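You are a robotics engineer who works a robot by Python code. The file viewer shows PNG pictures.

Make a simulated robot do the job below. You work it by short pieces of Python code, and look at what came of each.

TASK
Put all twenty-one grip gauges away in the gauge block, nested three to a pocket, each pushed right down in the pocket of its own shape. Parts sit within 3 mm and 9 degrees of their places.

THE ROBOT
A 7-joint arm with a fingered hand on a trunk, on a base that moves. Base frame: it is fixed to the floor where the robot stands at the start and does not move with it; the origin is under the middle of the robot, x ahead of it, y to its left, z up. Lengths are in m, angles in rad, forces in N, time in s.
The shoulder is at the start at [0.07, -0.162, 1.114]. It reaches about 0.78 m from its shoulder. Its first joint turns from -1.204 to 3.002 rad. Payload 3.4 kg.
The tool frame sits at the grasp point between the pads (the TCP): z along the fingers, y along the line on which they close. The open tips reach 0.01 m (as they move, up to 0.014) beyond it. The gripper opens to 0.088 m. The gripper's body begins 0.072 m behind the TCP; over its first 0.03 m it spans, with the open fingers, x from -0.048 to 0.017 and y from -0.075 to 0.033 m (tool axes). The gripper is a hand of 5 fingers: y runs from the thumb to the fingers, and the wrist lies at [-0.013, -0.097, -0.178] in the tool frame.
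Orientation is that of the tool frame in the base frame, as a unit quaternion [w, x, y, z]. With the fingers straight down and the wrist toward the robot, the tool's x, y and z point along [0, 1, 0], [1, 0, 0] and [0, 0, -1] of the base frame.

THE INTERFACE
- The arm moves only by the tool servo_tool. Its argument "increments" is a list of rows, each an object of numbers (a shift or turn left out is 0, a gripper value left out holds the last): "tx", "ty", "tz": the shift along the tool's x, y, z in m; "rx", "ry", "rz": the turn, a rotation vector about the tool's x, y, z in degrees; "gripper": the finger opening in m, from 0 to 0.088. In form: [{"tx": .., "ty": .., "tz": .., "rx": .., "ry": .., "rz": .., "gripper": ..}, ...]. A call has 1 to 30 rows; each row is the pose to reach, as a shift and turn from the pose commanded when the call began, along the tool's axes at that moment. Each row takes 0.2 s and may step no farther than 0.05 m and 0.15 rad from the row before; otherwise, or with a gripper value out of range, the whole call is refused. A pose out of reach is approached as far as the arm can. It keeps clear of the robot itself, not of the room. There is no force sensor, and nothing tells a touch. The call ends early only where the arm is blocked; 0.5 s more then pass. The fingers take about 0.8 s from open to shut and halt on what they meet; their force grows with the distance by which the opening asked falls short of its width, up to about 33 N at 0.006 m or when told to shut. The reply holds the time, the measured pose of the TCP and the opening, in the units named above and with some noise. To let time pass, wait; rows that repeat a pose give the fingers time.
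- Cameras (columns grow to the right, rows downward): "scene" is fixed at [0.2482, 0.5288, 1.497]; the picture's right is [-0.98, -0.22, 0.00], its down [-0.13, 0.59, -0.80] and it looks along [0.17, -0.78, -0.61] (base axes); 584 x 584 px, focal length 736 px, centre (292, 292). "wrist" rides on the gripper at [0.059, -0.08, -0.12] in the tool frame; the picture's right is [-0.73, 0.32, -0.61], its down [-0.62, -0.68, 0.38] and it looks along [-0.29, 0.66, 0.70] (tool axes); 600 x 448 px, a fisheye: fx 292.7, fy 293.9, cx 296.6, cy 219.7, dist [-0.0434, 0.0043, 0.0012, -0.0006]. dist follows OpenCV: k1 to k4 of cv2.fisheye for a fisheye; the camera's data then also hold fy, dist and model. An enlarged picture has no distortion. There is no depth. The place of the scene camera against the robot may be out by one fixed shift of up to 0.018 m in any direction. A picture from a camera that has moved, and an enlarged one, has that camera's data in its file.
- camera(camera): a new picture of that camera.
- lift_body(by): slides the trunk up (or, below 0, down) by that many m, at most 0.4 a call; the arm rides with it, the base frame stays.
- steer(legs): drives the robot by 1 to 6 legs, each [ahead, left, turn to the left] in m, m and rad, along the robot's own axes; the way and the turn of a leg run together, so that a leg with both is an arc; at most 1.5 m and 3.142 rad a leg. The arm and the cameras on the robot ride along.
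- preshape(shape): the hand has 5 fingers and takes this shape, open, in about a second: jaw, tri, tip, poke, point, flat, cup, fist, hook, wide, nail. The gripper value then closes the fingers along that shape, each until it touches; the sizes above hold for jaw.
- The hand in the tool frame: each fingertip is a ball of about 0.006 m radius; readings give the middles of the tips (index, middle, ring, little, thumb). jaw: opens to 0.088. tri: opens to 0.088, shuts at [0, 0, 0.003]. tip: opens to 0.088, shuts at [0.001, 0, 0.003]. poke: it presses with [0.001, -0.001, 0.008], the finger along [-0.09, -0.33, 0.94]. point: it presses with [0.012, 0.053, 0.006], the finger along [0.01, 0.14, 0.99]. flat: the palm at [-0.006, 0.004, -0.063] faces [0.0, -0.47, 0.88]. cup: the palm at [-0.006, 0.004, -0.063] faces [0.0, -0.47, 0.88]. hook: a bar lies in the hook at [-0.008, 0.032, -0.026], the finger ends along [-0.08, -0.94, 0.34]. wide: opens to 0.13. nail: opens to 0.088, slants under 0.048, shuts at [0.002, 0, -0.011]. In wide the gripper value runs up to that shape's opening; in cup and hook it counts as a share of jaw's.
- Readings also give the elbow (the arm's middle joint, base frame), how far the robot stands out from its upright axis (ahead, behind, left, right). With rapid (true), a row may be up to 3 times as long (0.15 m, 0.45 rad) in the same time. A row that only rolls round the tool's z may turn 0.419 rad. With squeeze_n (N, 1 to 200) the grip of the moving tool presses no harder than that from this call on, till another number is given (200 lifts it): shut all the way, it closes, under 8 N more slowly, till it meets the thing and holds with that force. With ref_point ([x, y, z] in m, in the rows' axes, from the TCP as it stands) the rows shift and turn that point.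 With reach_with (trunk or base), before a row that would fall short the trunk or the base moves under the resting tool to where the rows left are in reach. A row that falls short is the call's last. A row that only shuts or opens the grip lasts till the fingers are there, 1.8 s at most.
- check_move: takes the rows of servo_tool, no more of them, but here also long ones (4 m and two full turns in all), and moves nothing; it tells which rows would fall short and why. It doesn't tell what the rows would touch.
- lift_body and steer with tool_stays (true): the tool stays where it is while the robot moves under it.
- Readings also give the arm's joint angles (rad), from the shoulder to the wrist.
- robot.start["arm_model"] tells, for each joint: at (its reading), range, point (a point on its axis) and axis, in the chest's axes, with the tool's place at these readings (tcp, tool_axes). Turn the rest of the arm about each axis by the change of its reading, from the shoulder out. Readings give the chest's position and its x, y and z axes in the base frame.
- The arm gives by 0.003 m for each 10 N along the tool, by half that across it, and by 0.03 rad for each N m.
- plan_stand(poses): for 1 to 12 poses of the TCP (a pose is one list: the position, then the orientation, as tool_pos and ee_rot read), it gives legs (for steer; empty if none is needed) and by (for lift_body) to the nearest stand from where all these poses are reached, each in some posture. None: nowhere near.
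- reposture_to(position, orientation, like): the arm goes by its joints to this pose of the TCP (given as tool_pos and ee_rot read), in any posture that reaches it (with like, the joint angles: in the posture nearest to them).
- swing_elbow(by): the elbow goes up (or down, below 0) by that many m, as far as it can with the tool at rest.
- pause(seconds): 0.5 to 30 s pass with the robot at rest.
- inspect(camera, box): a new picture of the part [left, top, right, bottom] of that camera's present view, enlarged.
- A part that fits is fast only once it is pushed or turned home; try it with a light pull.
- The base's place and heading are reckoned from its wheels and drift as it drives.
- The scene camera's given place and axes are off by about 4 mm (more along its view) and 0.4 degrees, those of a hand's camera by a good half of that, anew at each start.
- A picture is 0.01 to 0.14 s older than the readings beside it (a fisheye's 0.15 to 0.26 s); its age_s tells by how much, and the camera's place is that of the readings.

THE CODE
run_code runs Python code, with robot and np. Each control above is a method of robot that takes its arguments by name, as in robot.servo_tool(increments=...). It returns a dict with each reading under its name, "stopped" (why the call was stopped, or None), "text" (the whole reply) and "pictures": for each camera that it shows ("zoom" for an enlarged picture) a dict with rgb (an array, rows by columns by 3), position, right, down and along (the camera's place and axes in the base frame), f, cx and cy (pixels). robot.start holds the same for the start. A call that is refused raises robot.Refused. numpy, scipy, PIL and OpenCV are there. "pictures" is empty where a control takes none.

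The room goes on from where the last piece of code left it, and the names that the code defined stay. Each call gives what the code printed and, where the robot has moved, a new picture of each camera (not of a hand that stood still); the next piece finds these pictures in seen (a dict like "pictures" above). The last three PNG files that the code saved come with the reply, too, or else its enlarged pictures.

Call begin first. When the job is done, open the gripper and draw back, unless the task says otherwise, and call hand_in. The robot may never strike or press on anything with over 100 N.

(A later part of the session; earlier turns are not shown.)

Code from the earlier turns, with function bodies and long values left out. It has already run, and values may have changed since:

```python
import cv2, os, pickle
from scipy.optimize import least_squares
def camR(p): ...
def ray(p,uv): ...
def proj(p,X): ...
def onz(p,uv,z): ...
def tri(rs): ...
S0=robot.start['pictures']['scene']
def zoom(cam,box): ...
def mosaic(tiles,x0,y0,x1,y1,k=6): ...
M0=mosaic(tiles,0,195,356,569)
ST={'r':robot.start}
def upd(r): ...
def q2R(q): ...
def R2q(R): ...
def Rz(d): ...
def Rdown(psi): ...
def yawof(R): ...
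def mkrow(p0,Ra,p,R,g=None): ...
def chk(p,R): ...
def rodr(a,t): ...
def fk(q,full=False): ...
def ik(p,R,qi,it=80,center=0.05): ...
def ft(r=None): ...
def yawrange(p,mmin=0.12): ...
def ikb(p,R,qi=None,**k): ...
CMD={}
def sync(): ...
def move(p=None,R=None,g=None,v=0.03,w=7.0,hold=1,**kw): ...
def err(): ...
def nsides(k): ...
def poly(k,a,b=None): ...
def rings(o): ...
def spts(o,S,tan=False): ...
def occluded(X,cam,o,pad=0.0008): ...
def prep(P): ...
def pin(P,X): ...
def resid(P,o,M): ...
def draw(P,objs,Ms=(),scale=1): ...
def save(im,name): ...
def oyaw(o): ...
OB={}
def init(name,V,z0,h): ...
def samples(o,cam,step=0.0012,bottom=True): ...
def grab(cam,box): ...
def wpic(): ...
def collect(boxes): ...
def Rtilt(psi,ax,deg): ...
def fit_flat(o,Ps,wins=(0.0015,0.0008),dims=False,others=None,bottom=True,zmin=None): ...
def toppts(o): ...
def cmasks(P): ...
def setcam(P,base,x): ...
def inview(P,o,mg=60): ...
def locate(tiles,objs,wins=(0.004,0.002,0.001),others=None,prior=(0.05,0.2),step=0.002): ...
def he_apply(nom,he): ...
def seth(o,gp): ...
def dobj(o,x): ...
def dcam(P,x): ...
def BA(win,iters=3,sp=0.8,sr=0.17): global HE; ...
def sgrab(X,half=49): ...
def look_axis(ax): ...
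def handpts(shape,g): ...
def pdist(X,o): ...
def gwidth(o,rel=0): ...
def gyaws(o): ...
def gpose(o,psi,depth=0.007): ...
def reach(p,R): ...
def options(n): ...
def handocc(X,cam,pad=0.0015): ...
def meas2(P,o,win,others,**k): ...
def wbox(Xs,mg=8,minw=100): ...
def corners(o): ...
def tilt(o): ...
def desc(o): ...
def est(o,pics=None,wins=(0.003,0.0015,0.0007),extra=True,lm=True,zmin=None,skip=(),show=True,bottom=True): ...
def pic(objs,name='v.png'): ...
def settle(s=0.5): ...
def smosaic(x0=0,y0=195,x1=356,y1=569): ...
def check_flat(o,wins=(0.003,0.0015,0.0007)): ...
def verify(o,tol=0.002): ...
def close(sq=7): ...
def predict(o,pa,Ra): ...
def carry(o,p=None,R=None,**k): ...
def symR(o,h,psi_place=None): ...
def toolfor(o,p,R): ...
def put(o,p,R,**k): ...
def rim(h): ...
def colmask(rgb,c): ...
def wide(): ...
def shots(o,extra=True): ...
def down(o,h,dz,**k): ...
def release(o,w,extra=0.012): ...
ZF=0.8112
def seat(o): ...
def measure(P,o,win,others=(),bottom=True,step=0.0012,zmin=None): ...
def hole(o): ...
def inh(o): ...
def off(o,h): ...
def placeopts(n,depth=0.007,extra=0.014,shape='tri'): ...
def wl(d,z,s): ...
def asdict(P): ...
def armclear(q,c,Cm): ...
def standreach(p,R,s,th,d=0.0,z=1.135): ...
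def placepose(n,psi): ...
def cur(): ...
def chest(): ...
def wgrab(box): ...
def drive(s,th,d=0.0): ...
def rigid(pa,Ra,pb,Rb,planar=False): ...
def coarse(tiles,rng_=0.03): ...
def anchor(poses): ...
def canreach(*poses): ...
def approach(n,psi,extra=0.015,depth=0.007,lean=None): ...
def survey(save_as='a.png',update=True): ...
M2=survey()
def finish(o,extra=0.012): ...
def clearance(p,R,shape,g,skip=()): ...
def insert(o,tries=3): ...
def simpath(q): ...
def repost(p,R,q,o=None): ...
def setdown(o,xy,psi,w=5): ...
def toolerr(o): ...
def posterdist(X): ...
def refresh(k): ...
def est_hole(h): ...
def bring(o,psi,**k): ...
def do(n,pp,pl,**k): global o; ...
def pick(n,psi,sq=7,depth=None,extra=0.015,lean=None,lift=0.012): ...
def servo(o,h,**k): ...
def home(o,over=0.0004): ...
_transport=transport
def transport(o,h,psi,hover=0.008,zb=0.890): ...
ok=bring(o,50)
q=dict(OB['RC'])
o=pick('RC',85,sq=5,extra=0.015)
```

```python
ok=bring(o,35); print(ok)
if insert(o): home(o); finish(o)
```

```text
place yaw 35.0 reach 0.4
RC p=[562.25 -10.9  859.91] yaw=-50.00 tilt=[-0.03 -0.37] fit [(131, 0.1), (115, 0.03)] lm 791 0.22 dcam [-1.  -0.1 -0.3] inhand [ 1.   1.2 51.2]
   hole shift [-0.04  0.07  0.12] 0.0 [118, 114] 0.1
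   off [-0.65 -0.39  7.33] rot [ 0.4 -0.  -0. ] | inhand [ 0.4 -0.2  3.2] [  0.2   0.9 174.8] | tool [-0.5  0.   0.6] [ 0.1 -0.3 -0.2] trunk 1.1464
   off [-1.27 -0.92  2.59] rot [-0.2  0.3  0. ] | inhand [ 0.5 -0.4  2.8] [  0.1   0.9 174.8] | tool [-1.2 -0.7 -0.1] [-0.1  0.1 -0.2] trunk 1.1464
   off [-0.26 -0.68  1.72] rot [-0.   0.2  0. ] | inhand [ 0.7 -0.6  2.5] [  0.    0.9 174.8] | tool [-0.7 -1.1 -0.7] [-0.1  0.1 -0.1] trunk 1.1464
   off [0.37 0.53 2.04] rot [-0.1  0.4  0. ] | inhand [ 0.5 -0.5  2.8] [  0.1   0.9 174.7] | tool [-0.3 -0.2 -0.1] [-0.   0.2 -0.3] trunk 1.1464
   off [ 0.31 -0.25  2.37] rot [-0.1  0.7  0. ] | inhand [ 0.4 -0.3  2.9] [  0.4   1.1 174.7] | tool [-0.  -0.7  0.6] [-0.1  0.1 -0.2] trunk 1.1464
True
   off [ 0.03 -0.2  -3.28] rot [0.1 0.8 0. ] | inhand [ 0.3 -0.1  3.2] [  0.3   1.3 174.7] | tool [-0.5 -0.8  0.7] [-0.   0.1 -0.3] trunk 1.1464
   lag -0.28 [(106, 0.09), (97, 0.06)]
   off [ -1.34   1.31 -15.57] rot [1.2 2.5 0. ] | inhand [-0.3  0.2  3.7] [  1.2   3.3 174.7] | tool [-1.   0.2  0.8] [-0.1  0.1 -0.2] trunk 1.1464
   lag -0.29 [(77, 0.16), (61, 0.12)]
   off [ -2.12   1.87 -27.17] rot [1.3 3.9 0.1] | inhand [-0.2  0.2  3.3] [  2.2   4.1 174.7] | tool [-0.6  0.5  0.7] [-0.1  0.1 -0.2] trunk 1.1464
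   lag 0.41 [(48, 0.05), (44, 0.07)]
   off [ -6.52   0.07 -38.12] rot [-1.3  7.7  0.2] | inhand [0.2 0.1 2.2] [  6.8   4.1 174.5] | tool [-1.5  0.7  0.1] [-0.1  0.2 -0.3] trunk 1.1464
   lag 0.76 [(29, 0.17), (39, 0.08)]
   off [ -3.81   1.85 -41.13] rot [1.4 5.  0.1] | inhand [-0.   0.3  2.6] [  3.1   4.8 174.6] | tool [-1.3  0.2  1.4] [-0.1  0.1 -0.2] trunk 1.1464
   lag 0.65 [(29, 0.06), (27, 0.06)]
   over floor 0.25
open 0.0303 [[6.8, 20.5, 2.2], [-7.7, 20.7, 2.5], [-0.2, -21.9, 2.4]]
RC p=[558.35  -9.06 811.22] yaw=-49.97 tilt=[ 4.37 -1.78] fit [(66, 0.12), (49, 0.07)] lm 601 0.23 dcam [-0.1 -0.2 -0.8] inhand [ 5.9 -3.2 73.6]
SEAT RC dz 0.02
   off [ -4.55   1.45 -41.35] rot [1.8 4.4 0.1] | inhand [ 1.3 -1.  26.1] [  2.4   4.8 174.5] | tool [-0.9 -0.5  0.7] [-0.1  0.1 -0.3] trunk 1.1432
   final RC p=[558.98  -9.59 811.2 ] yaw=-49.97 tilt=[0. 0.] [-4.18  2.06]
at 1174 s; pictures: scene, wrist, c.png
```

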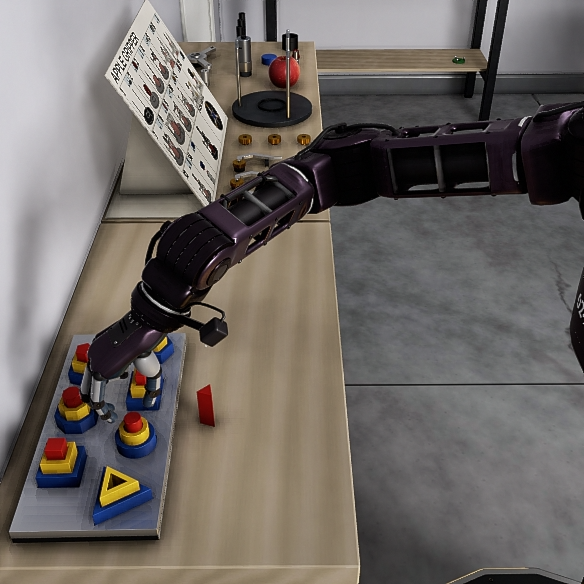

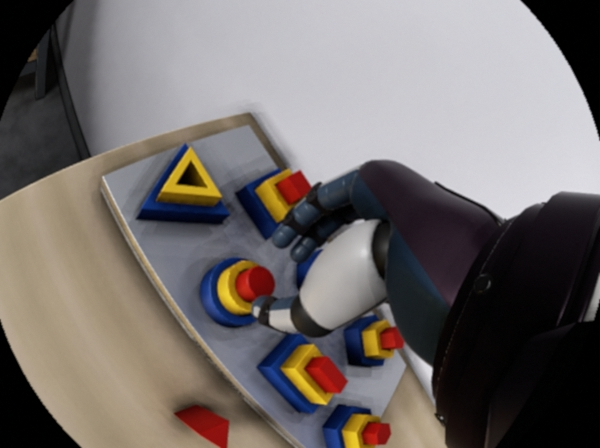

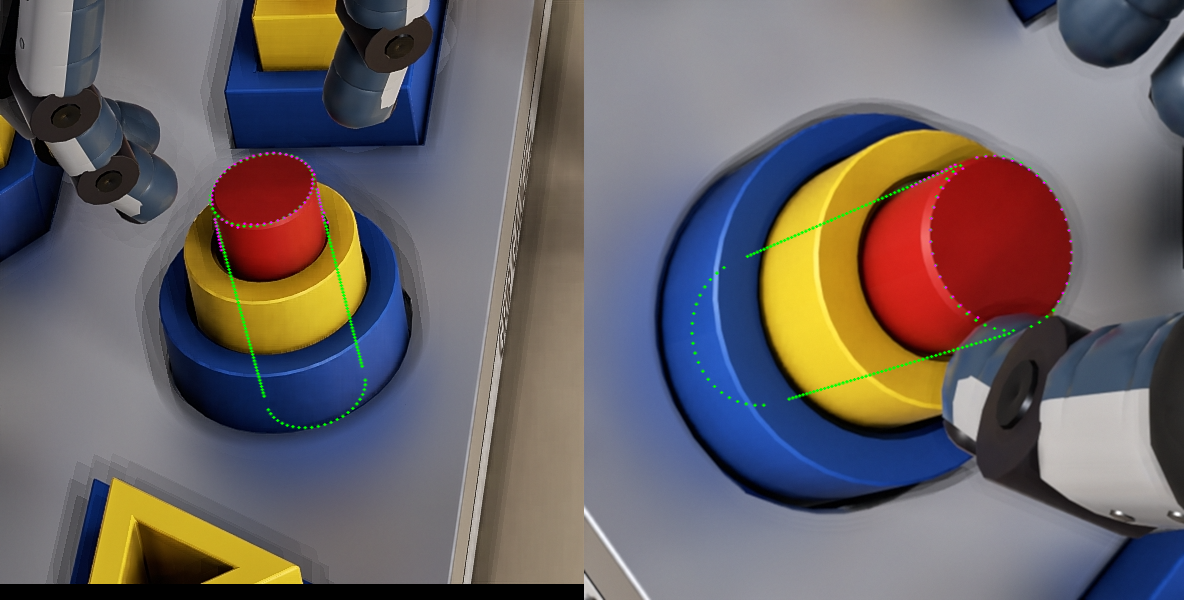

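```python
OB['RC']['p'][:2]=[0.5626,-0.0108]; r=check_flat(OB['RC'],wins=(0.0015,0.0007)); OB['RC'].update(r[0]); print(desc(OB['RC']),r[1:4])
def seat(o):
    t=o['p']+o['R'][:,2]*o['h']; o['p']=np.array([t[0],t[1],ZF]); o['R']=Rz(oyaw(o)); o['seated']=True
move(CMD['p']+[0,0,0.04],v=0.015)
options('R3'); placeopts('R3')
o=pick('R3',23.5,sq=4,extra=0.019); refresh('3'); print(ST['r']['joint angles'])
```

```text
RC p=[562.   -10.37 811.2 ] yaw=-49.97 tilt=[0. 0.] (68, 68, 0.06271788974998688)
R3: [23 w11 ((32.3), 'BR') r0.31] 
R3 place: [74 w11 ((39.5), 'BC') r0.49] 
clear (np.float64(30.4), 'BR') reach 0.31 arm 0.235
err (array([-0.7,  0.7,  2.3]), array([ 0.06, -0.32, -0.34])) arm 0.235
verify R3 182 182 0.05 [ 0.1 -0. ] -0.1
toolerr [-0.4  0.4  1.2]
  centre [ 0.5 -0.8 -0.5]
grip 0.0063 [[7.7, 8.8, 3.2], [-6.6, 7.0, 3.5], [0.1, -11.9, 1.7]]
R3 p=[493.77 -81.25 814.17] yaw=-35.48 tilt=[1.4 0.7] fit [(142, 0.02), (89, 0.02)] lm 166 0.24 dcam [-0.6  0.8  0.2] inhand [ 0.6 -2.5 51.6]
0.0063 [[7.7, 8.8, 3.2], [-6.6, 7.0, 3.5], [0.1, -11.9, 1.7]] (array([ 1.194 , -1.4925,  2.8182]), array([  1.9156,  -0.0223, 148.8334]))
refresh B3 172 0.03 [-0.01 -0.01] 0.0
refresh Y3 205 0.08 [ 0.05 -0.04] -0.1
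[1.23, 0.833, -1.491, 1.991, 0.714, -1.175, 1.117]
at 1186 s; pictures: scene, wrist, a.png
```

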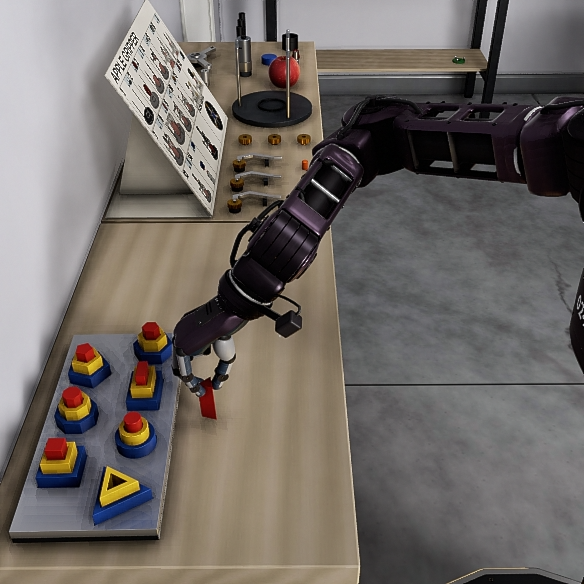

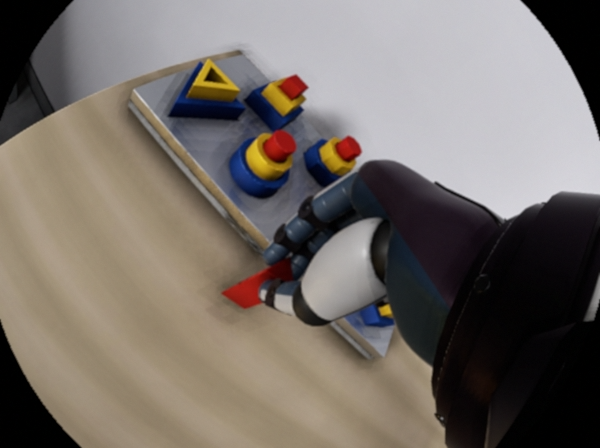

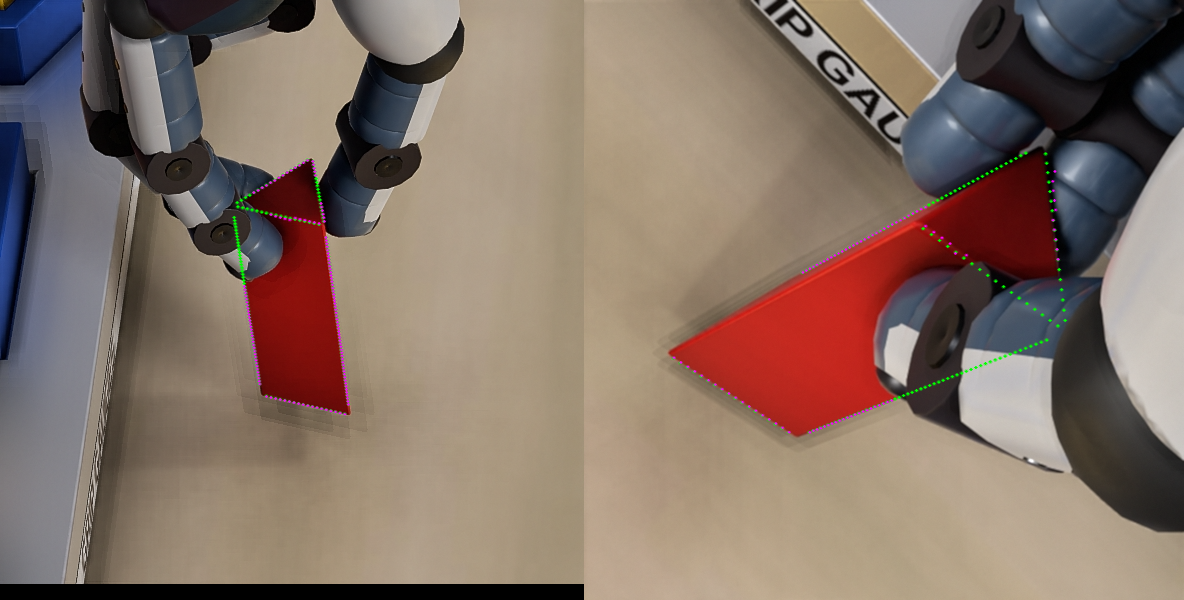

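```python
ok=bring(o,74); print(ok); pic([o,hole(o)],'a.png')
print(insert(o)); pic([o,hole(o)],'c.png')
```

```text
place yaw 72.9 reach 0.44
R3 p=[554.27  70.23 858.84] yaw=14.75 tilt=[-2.24 -0.44] fit [(130, 0.04), (81, 0.03)] lm 459 0.21 dcam [-0.7  0.4 -1.4] inhand [-2.7 -1.6 52.2]
   hole shift [ 0.05 -0.12 -0.03] -0.12 [127, 147] 0.12
   off [2.48 2.29 6.41] rot [ 0.4 -2.2  0.9] | inhand [ 0.4 -1.   3.9] [  0.4  -1.9 147.9] | tool [-0.4  0.4  0.8] [-0.1 -0.2 -0.2] trunk 1.1431
   off [-0.71 -0.16  2.89] rot [-0.1 -0.1  0.5] | inhand [ 0.5 -1.2  3.6] [  0.6  -1.9 147.6] | tool [-1.   0.5  0.4] [-0.1 -0.3 -0. ] trunk 1.1431
   off [-3.29 -0.9   2.31] rot [0.2 3.9 1.3] | inhand [ 0.5 -1.3  3.7] [  1.5   1.9 146.8] | tool [-0.6 -0.5  0.5] [-0.1 -0.2 -0. ] trunk 1.1431
   off [-1.69  0.52  1.58] rot [-0.3  2.  -0.1] | inhand [ 0.5 -0.3  4.5] [  1.5   1.  148.2] | tool [-1.6 -0.2  0.9] [-0.2  0.1 -0.1] trunk 1.1431
   off [ 0.1  -0.68  1.08] rot [-0.2  1.9 -0.5] | inhand [ 0.8 -0.7  3.8] [  1.4   1.1 148.7] | tool [-0.4 -0.8 -0.2] [-0.3 -0.   0. ] trunk 1.1431
   off [ 1.61 -1.33  2.12] rot [-1.6 -0.3 -1.3] | inhand [ 0.1 -0.5  4.5] [  2.8  -0.4 149.4] | tool [-0.3 -0.6  1.1] [-0.   0.1 -0.1] trunk 1.1431
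   off [0.42 1.29 1.87] rot [ 0.1 -1.1 -4.5] | inhand [ 1.1 -1.   3.2] [  0.9  -0.6 152.6] | tool [-0.2  0.1 -0.1] [-0.1  0.1 -0. ] trunk 1.1431
   off [0.42 1.29 1.87] rot [ 0.1 -1.1 -4.5] | inhand [ 1.1 -1.   3.2] [  0.9  -0.6 152.6] | tool [-0.2  0.1 -0.1] [-0.1  0.1 -0. ] trunk 1.1431
   off [0.26 0.79 1.12] rot [-0.6 -0.2  2. ] | inhand [ 0.3 -0.8  3.9] [  1.8   0.1 146.1] | tool [-0.1  0.9  0. ] [-0.1  0.  -0. ] trunk 1.1431
   off [ 0.48 -0.14  2.43] rot [-0.6 -0.3  1.8] | inhand [ 0.4 -0.7  4.1] [  1.8  -0.  146.3] | tool [0.2 0.3 1.2] [-0.1  0.  -0. ] trunk 1.1431
True
   off [-1.03 -0.56 -3.11] rot [-0.3  0.2  0.9] | inhand [ 0.6 -0.8  3.6] [  1.6   0.5 147.1] | tool [-0.7 -0.3  0.7] [-0.1  0.  -0.1] trunk 1.1431
   lag -0.11 [(117, 0.1), (62, 0.06)]
True
at 1209 s; pictures: scene, wrist, a.png, c.png
```

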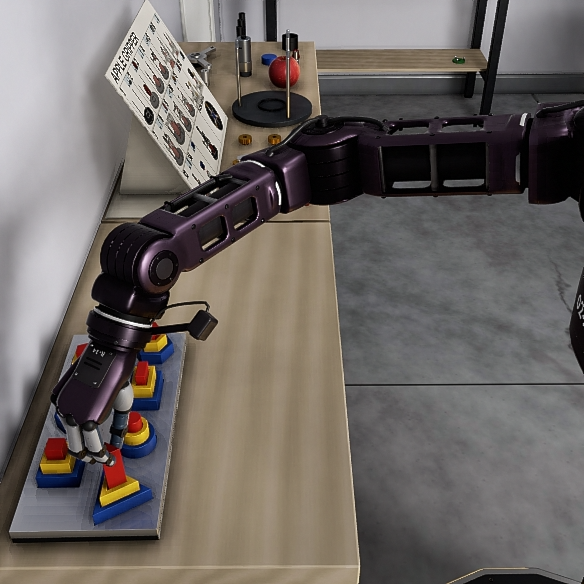

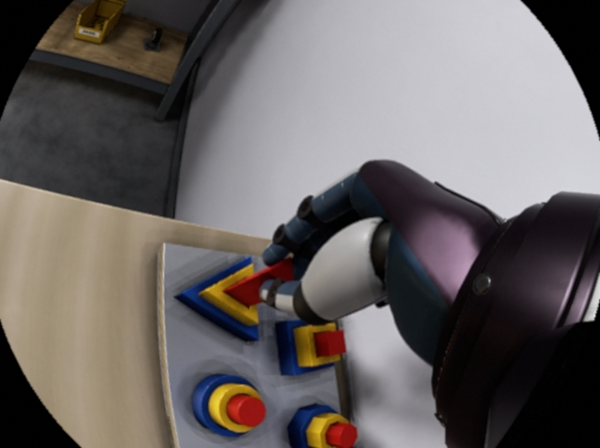

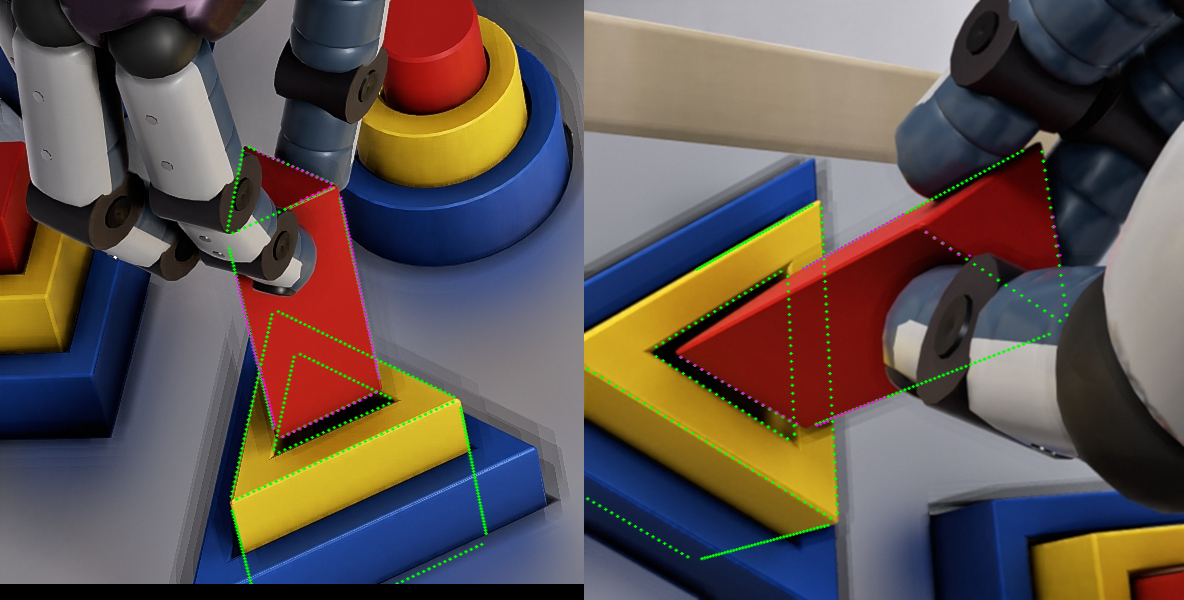

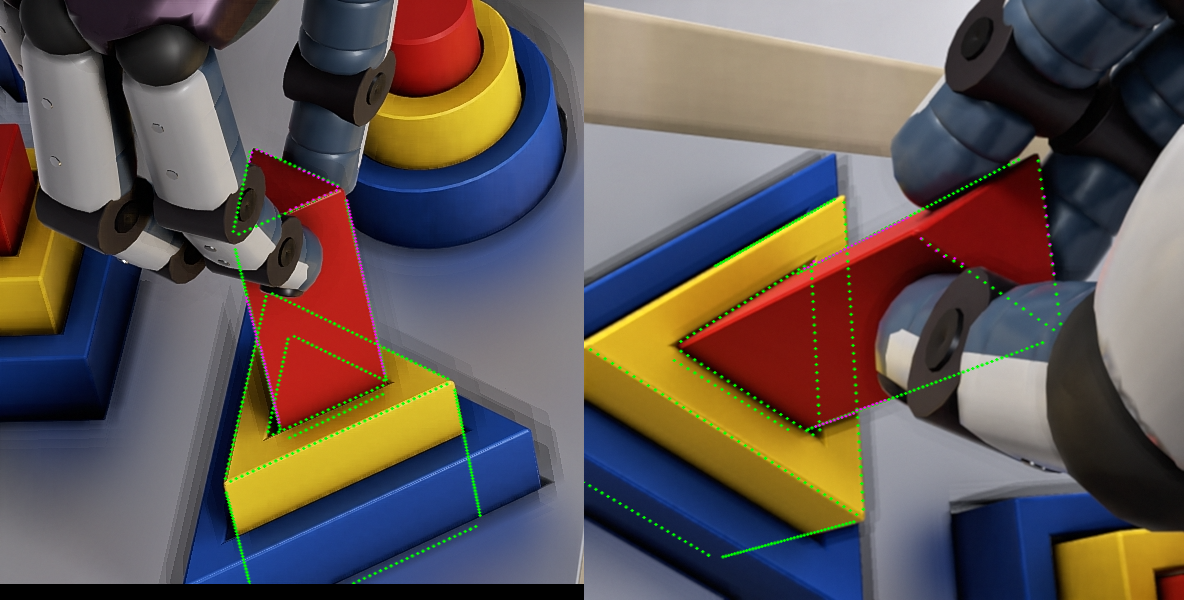

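```python
h=hole(o)
for dz in (0.010,0.012):
    d,a,lag=down(o,h,dz); assert lag<1.8
carry(o,CMD['p']-[0,0,o['p'][2]-ZF+0.0003],v=0.002); settle(0.6); print(err())
release(o,o['gw'],0.016); move(CMD['p']+[0,0,0.028],v=0.008); settle()
o['p']=np.array([h['p'][0],h['p'][1],ZF]); o['R']=Rz(oyaw(o))
est(o,zmin=rim(h)[2]+0.0015,bottom=False); print('top z over expected',round((o['p'][2]+o['R'][2,2]*o['h']-ZF-o['h'])*1000,2)); pic([o],'c.png'); seat(o)
```

```text
off [ -0.46  -0.83 -13.13] rot [-1.6  0.3  1. ] | inhand [ 0.5 -0.5  3.9] [  2.9   0.2 147. ] | tool [-0.2  0.2  0.9] [-0.1  0.1 -0.1] trunk 1.1431
   lag -0.02 [(87, 0.03), (41, 0.11)]
   off [ -1.31  -0.08 -25.76] rot [-0.5  1.1  0.1] | inhand [ 0.7 -0.4  3.8] [  2.2   1.3 147.9] | tool [-0.2  0.   0.2] [-0.1  0.1 -0.2] trunk 1.1405
   lag -0.62 [(65, 0.02), (18, 0.12)]
(array([-0.5, -0.3,  0.4]), array([ 0.03,  0.09, -0.08]))
open 0.0286 [[7.2, 19.6, 2.9], [-8.4, 19.3, 3.1], [0.1, -19.0, 1.4]]
R3 p=[548.73  67.64 811.14] yaw=12.07 tilt=[2.24 0.02] fit [(66, 0.06), (33, 0.09)] lm 269 0.18 dcam [ 0.4 -0.2 -1. ] inhand [ 3.7 -3.5 79.9]
top z over expected -0.1
at 1222 s; pictures: scene, wrist, c.png
```

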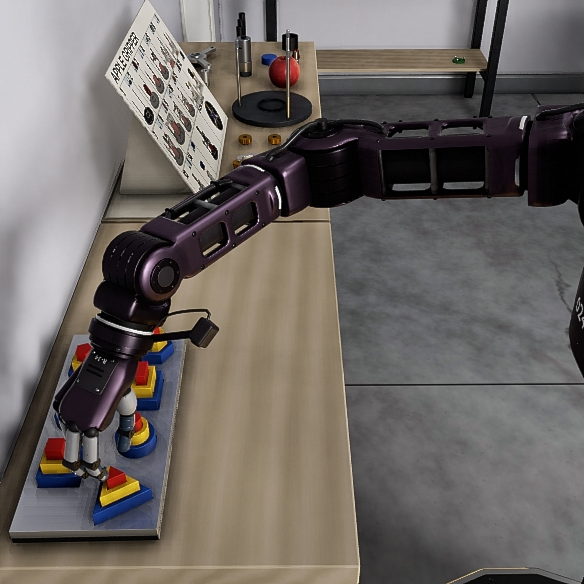

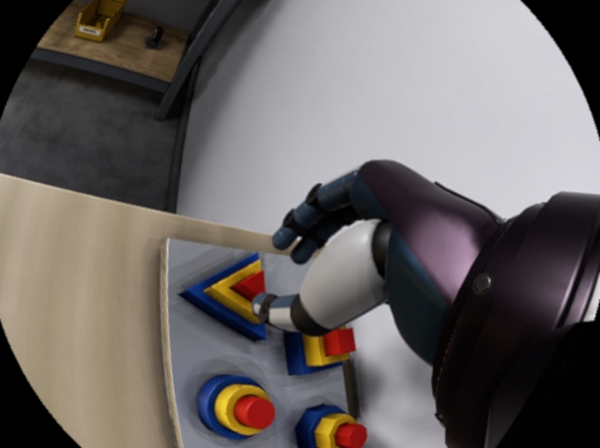

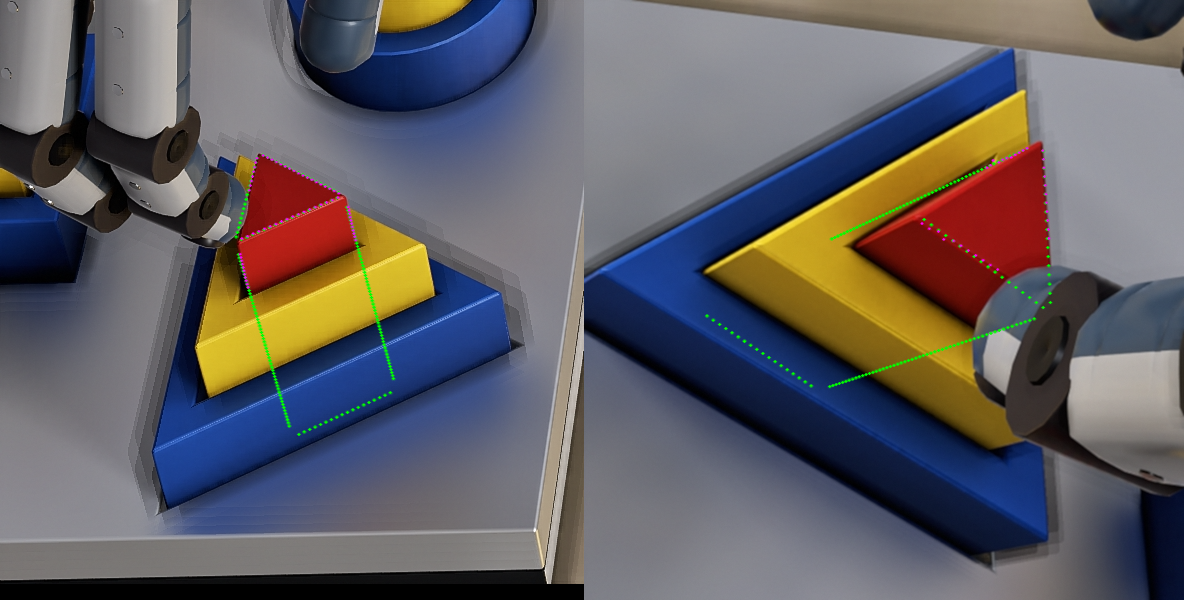

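```python
move(CMD['p']+[0,0,0.05],v=0.015)
FV=[]
for p,psi in [([0.56,0.0,0.96],40),([0.58,-0.07,0.96],10),([0.57,-0.16,0.96],30),([0.62,-0.13,0.96],-5)]:
    if not canreach((p,Rdown(psi))): continue
    move(p,Rdown(psi)); settle(1.0); tl=[wgrab(b) for b in ([140,130,290,280],[130,250,290,410],[50,130,190,270],[120,30,270,180])]
    print(locate(tl,[q for q in OB.values() if q['c']=='B'],wins=(0.003,0.0015,0.0008),prior=(1.0,8.0))); FV+=tl
move([0.46,-0.33,1.04],Rdown(25),g=0.06); settle()
M3=smosaic(); ALL=list(OB.values())
for k in '34568RC':
    s_=k+': '
    for c in 'BYR':
        o=OB[c+k]; Pk=OB['P'+k]
        for win in (0.0015,0.0008):
            Ms=[(P,measure(P,o,win,ALL,step=0.001)) for P in [M3]+FV if inview(P,o,0)]; Ms=[m for m in Ms if m[1]]; b=dict(o)
            def mk(x):
                q=dict(b); q['p']=b['p']+x[:3]/1000; q['R']=Rz(x[3])@b['R']; return q
            s=least_squares(lambda x:np.r_[np.concatenate([resid(P,mk(x),M)*(1.5 if P is M3 else 1) for P,M in Ms]),0.05*x,x[3]*(3 if k=='C' else 0)],np.zeros(4),loss='cauchy',f_scale=win*250); o.update(mk(s.x))
        st=180 if k=='R' else 360/nsides(k); dy=0 if k=='C' else (oyaw(o)-oyaw(Pk)+st/2)%st-st/2
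        s_+=f"{c} off {np.hypot(*(o['p']-Pk['p'])[:2])*1000:.1f} dz {(o['p'][2]-ZF)*1000:+.1f} turn {dy:+.1f} ({len(Ms)}v) | "
    print(s_)
save(M3['rgb'][650:2150,:1250],'a.png')
save(np.hstack([M0['rgb'][1900:2150,:1100],])[...],'b.png'); save(np.vstack([M0['rgb'][1950:2130,:1100],M3['rgb'][1950:2130,:1100]]),'b.png')
Sn=robot.camera(camera='scene')['pictures']['scene']
save(cv2.resize(np.hstack([S0['rgb'][:230,90:340],Sn['rgb'][:230,90:340]]),None,fx=2.4,fy=2.4,interpolation=cv2.INTER_CUBIC),'c.png')
```

```text
(570, 0.1358664990596063)
(790, 0.14980098821550272)
(932, 0.1595490749202977)
(504, 0.13920522304242602)
3: B off 0.2 dz +0.1 turn -0.0 (6v) | Y off 1.6 dz +0.1 turn -0.1 (6v) | R off 2.3 dz +0.1 turn -0.4 (5v) | 
4: B off 0.4 dz -0.0 turn +0.7 (8v) | Y off 0.9 dz +0.4 turn +0.2 (8v) | R off 1.4 dz +0.3 turn -0.3 (8v) | 
5: B off 0.6 dz +0.0 turn -0.2 (6v) | Y off 0.7 dz +0.1 turn +0.0 (5v) | R off 1.0 dz +0.2 turn +2.7 (3v) | 
6: B off 0.4 dz +0.1 turn +0.3 (4v) | Y off 1.1 dz -0.0 turn +0.5 (3v) | R off 1.6 dz -0.2 turn +1.3 (3v) | 
8: B off 0.3 dz -0.1 turn +0.6 (6v) | Y off 0.6 dz +0.8 turn +1.4 (5v) | R off 0.8 dz +0.2 turn -0.6 (5v) | 
R: B off 0.7 dz +0.1 turn +0.2 (6v) | Y off 0.6 dz +0.7 turn +0.3 (6v) | R off 0.4 dz -0.3 turn +0.6 (5v) | 
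C: B off 0.6 dz -0.2 turn +0.0 (8v) | Y off 1.2 dz +0.7 turn +0.0 (9v) | R off 1.7 dz -0.2 turn +0.0 (9v) |
at 1239 s; pictures: scene, wrist, a.png, b.png, c.png
```

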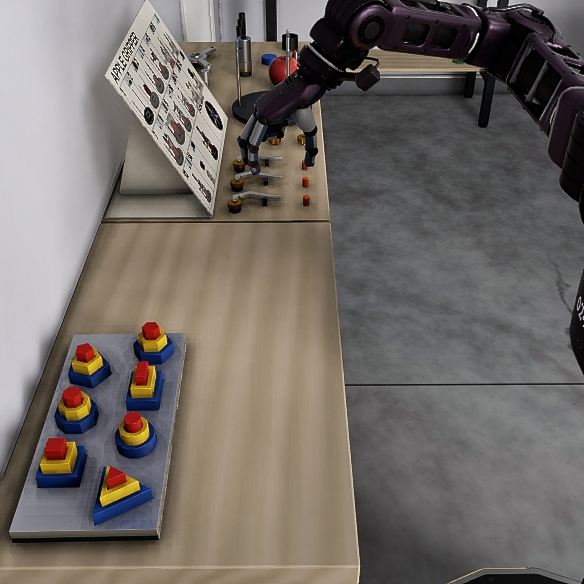

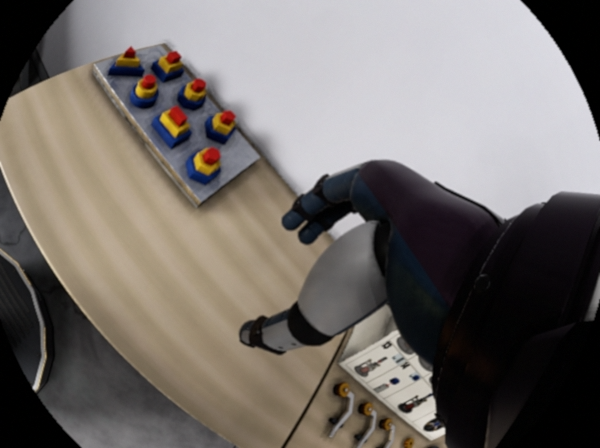

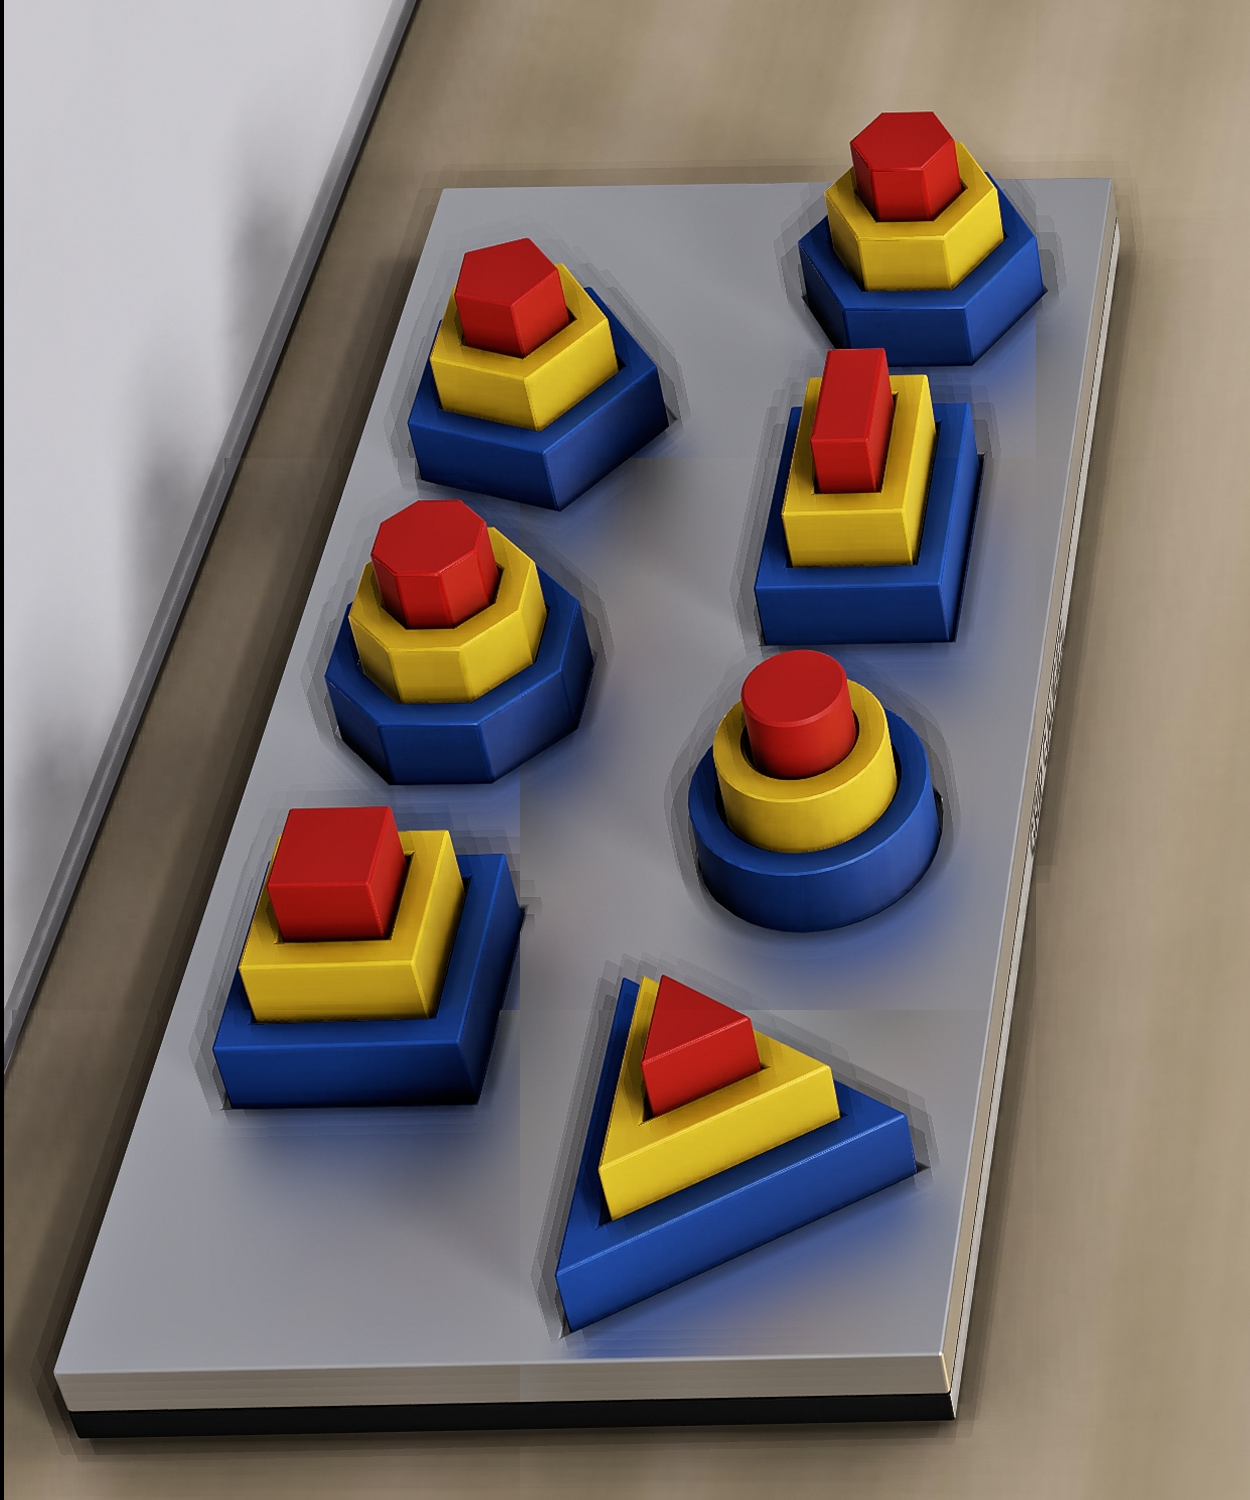

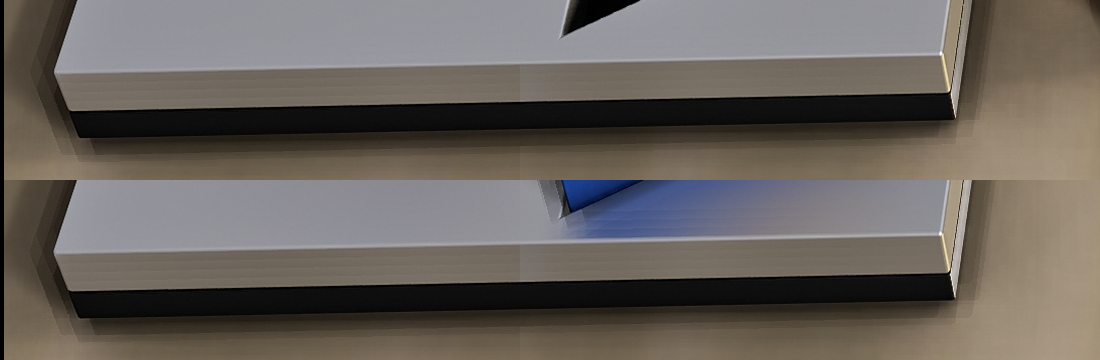

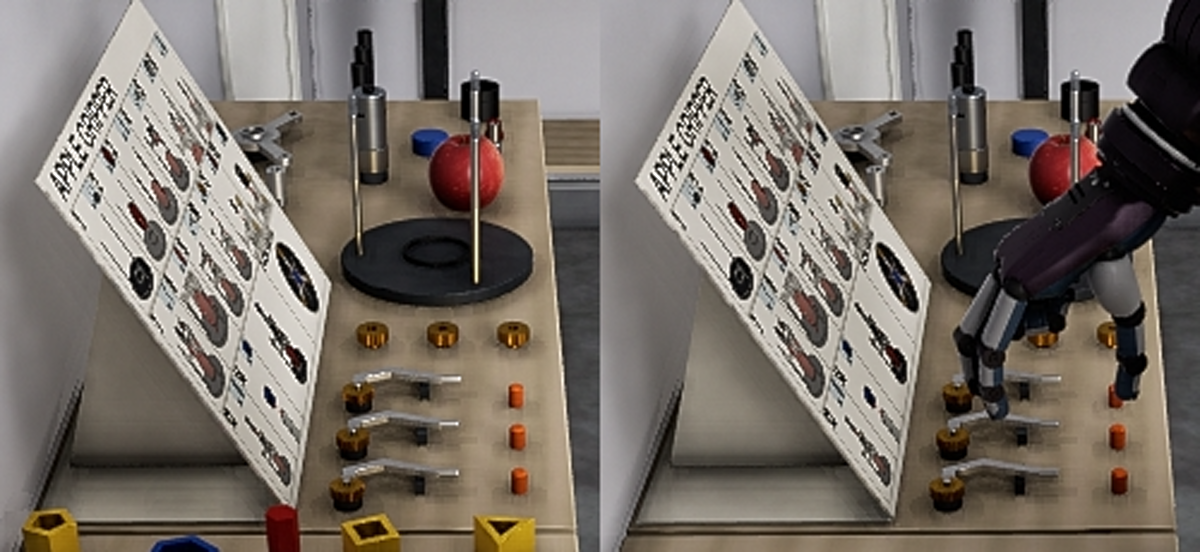

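```python
o=OB['R3']; Pk=OB['P3']; print([(c,np.round((OB[c+'3']['p']-Pk['p'])[:2]*1000,2)) for c in 'BYR'])
psi=[a for a in gyaws(o) if 50<a<100][0]; p,R,w=gpose(o,psi,0.0055); print(psi,clearance(p,R,'tri',w+0.018,['R3','Y3','B3']))
assert canreach(([p[0],p[1],0.93],R),(p,R))
move([p[0],p[1],0.93],R,g=w+0.018); move(p+[0,0,0.02],v=0.012); settle(1)
e=toolerr(o); print(np.round(e*1000,1)); assert np.linalg.norm(e)<0.005
want=p+R@np.array([0,0.001,0]); move(want-0.7*e,v=0.006); settle(1)
print(np.round(R.T@(toolerr(o)+CMD['p']-want)*1000,1))
close(4)
def topoff():
    q=OB['R3']; r=[]
    for c in 'YR':
        q=OB[c+'3']; q['p'][2]=ZF; rr=check_flat(q,wins=(0.003,0.0015,0.0007))
        if rr and rr[1]>25 and rr[3]<0.2: q.update(rr[0])
        r.append((c,rr and rr[1],rr and round(rr[3],2),np.round((q['p']-Pk['p'])[:2]*1000,2)))
    print(r); return (OB['R3']['p']-Pk['p'])*[1,1,0]
d=topoff(); save(sgrab(o['p']+[0,0,0.04])['rgb'],'a.png')
```

```text
[('B', array([-0.13, -0.12])), ('Y', array([-1.61,  0.01])), ('R', array([-2.28, -0.3 ]))]
73.35082081689256 (np.float64(39.3), 'BC')
[-0.5 -0.7  2.9]
[ 0.6 -0.2  0.8]
grip 0.0037 [[8.7, 7.2, 3.8], [-8.0, 9.9, 4.9], [0.1, -11.6, 3.5]]
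[('Y', 81, 0.1, array([-1.42, -0.21])), ('R', 34, 0.05, array([-2.28,  0.13]))]
at 1251 s; pictures: scene, wrist, a.png
```

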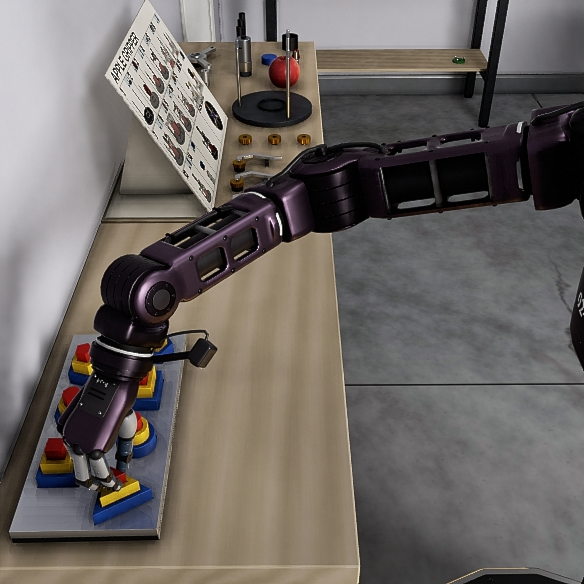

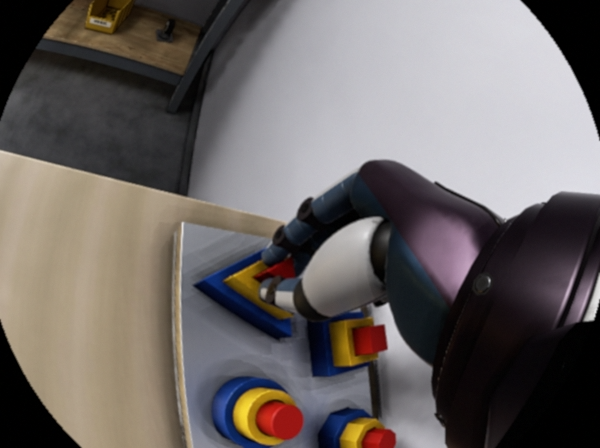

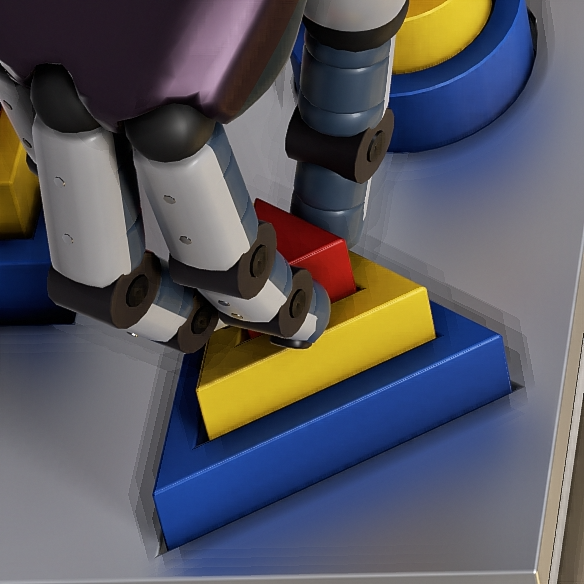

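```python
move(CMD['p']+[0,0,0.0025],v=0.001); settle(0.5)
move(CMD['p']-d*1.15,v=0.0007); settle(1.0)
move(CMD['p']-[0,0,0.0032],v=0.001); settle(1.0); d2=topoff()
if np.linalg.norm(d2)>0.0012:
    move(CMD['p']-d2*0.8,v=0.0007); settle(1.0); d2=topoff()
release(o,w,0.016); move(CMD['p']+[0,0,0.06],v=0.008); settle()
FV=[]
for p,psi in [([0.56,0.0,0.95],40),([0.58,0.0,0.95],10)]:
    move(p,Rdown(psi)); settle(1.0); tl=[wgrab(b) for b in ([140,130,290,280],[130,250,290,410],[50,130,190,270],[120,30,270,180])]
    print(locate(tl,[q for q in OB.values() if q['c']=='B'],wins=(0.003,0.0015,0.0008),prior=(1.0,8.0))); FV+=tl
move([0.44,-0.28,1.04],Rdown(30),g=0.08); settle(2)
topoff(); M4=smosaic()
for k in '34568RC':
    s_=k+': '
    for c in 'BYR':
        o=OB[c+k]; Pk=OB['P'+k]
        for win in (0.0015,0.0008):
            Ms=[(P,measure(P,o,win,ALL,step=0.001)) for P in [M4]+FV if inview(P,o,0)]; Ms=[m for m in Ms if m[1]]; b=dict(o); zw=0.05 if len(Ms)>1 else 100
            def mk(x):
                q=dict(b); q['p']=b['p']+x[:3]/1000; q['R']=Rz(x[3])@b['R']; return q
            s=least_squares(lambda x:np.r_[np.concatenate([resid(P,mk(x),M)*(1.5 if P is M4 else 1) for P,M in Ms]),0.05*x,zw*x[2],x[3]*(3 if k=='C' else 0)],np.zeros(4),loss='cauchy',f_scale=win*250); o.update(mk(s.x))
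        st=180 if k=='R' else 360/nsides(k); dy=0 if k=='C' else (oyaw(o)-oyaw(Pk)+st/2)%st-st/2
        s_+=f"{c} off {np.hypot(*(o['p']-Pk['p'])[:2])*1000:.1f} dz {(o['p'][2]-ZF)*1000:+.1f} turn {dy:+.1f} ({len(Ms)}v) | "
    print(s_)
save(M4['rgb'][650:2150,:1250],'a.png'); print(ST['r']['gripper_width'])
```

```text
[('Y', 82, 0.08, array([0.08, 0.16])), ('R', 32, 0.04, array([0.27, 0.38]))]
open 0.0288 [[7.1, 20.3, 2.9], [-7.1, 19.1, 3.2], [-0.1, -20.9, 1.7]]
(550, 0.12281299826094196)
(534, 0.10881864831635785)
[('Y', 139, 0.1, array([-0.21,  0.26])), ('R', 76, 0.06, array([0.01, 0.32]))]
3: B off 0.2 dz +0.1 turn +0.1 (5v) | Y off 0.9 dz +0.1 turn -0.4 (5v) | R off 0.3 dz -0.1 turn +1.3 (5v) | 
4: B off 0.5 dz -0.1 turn +0.8 (3v) | Y off 1.0 dz +0.2 turn +0.9 (3v) | R off 1.5 dz +0.2 turn -0.3 (3v) | 
5: B off 0.5 dz +0.0 turn -0.5 (1v) | Y off 0.7 dz +0.1 turn -0.4 (1v) | R off 1.0 dz +0.2 turn +1.8 (1v) | 
6: B off 0.4 dz +0.1 turn +0.6 (1v) | Y off 1.2 dz -0.0 turn +0.3 (1v) | R off 1.7 dz -0.2 turn +1.3 (1v) | 
8: B off 0.4 dz -0.2 turn +0.5 (3v) | Y off 0.6 dz +0.3 turn +0.2 (3v) | R off 1.0 dz +0.0 turn +0.4 (3v) | 
R: B off 0.7 dz +0.1 turn +0.2 (3v) | Y off 0.9 dz -0.3 turn +0.1 (3v) | R off 0.3 dz -0.2 turn +0.9 (2v) | 
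C: B off 0.5 dz -0.2 turn +0.0 (3v) | Y off 1.0 dz +0.6 turn +0.0 (3v) | R off 1.4 dz -0.3 turn +0.0 (3v) | 
0.0796
at 1276 s; pictures: scene, wrist, a.png
```

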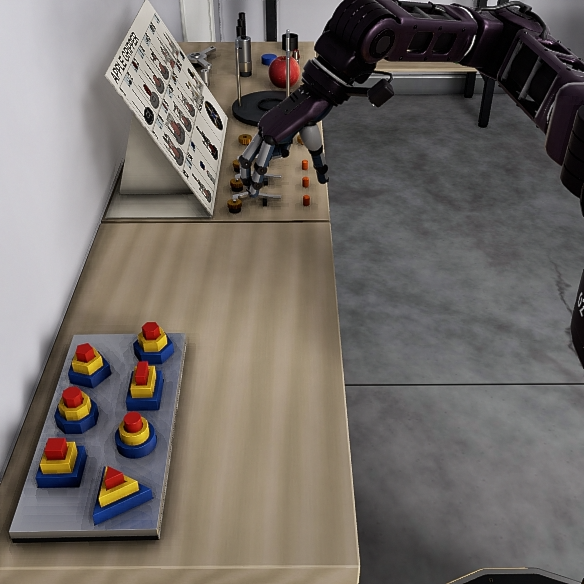

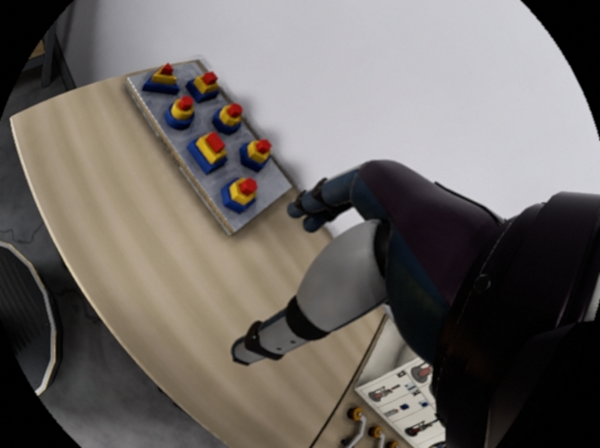

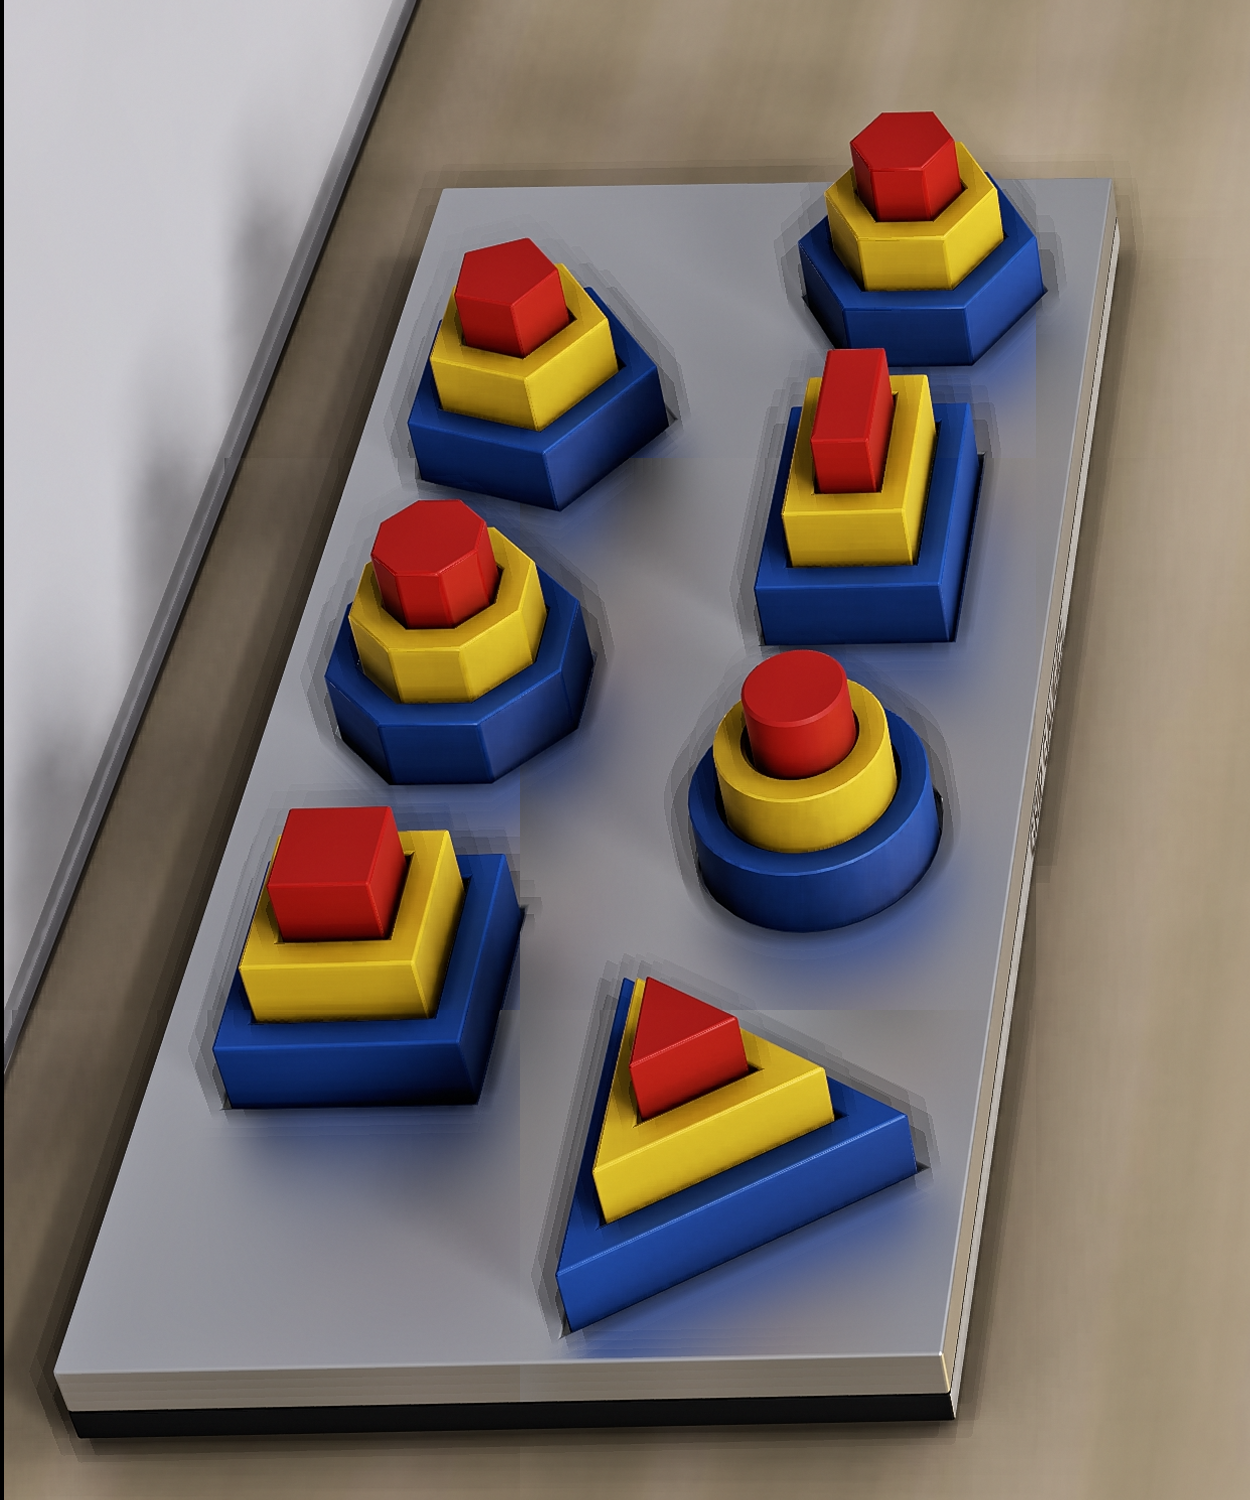

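Request:
hand_in()

```text
Handed in.
```

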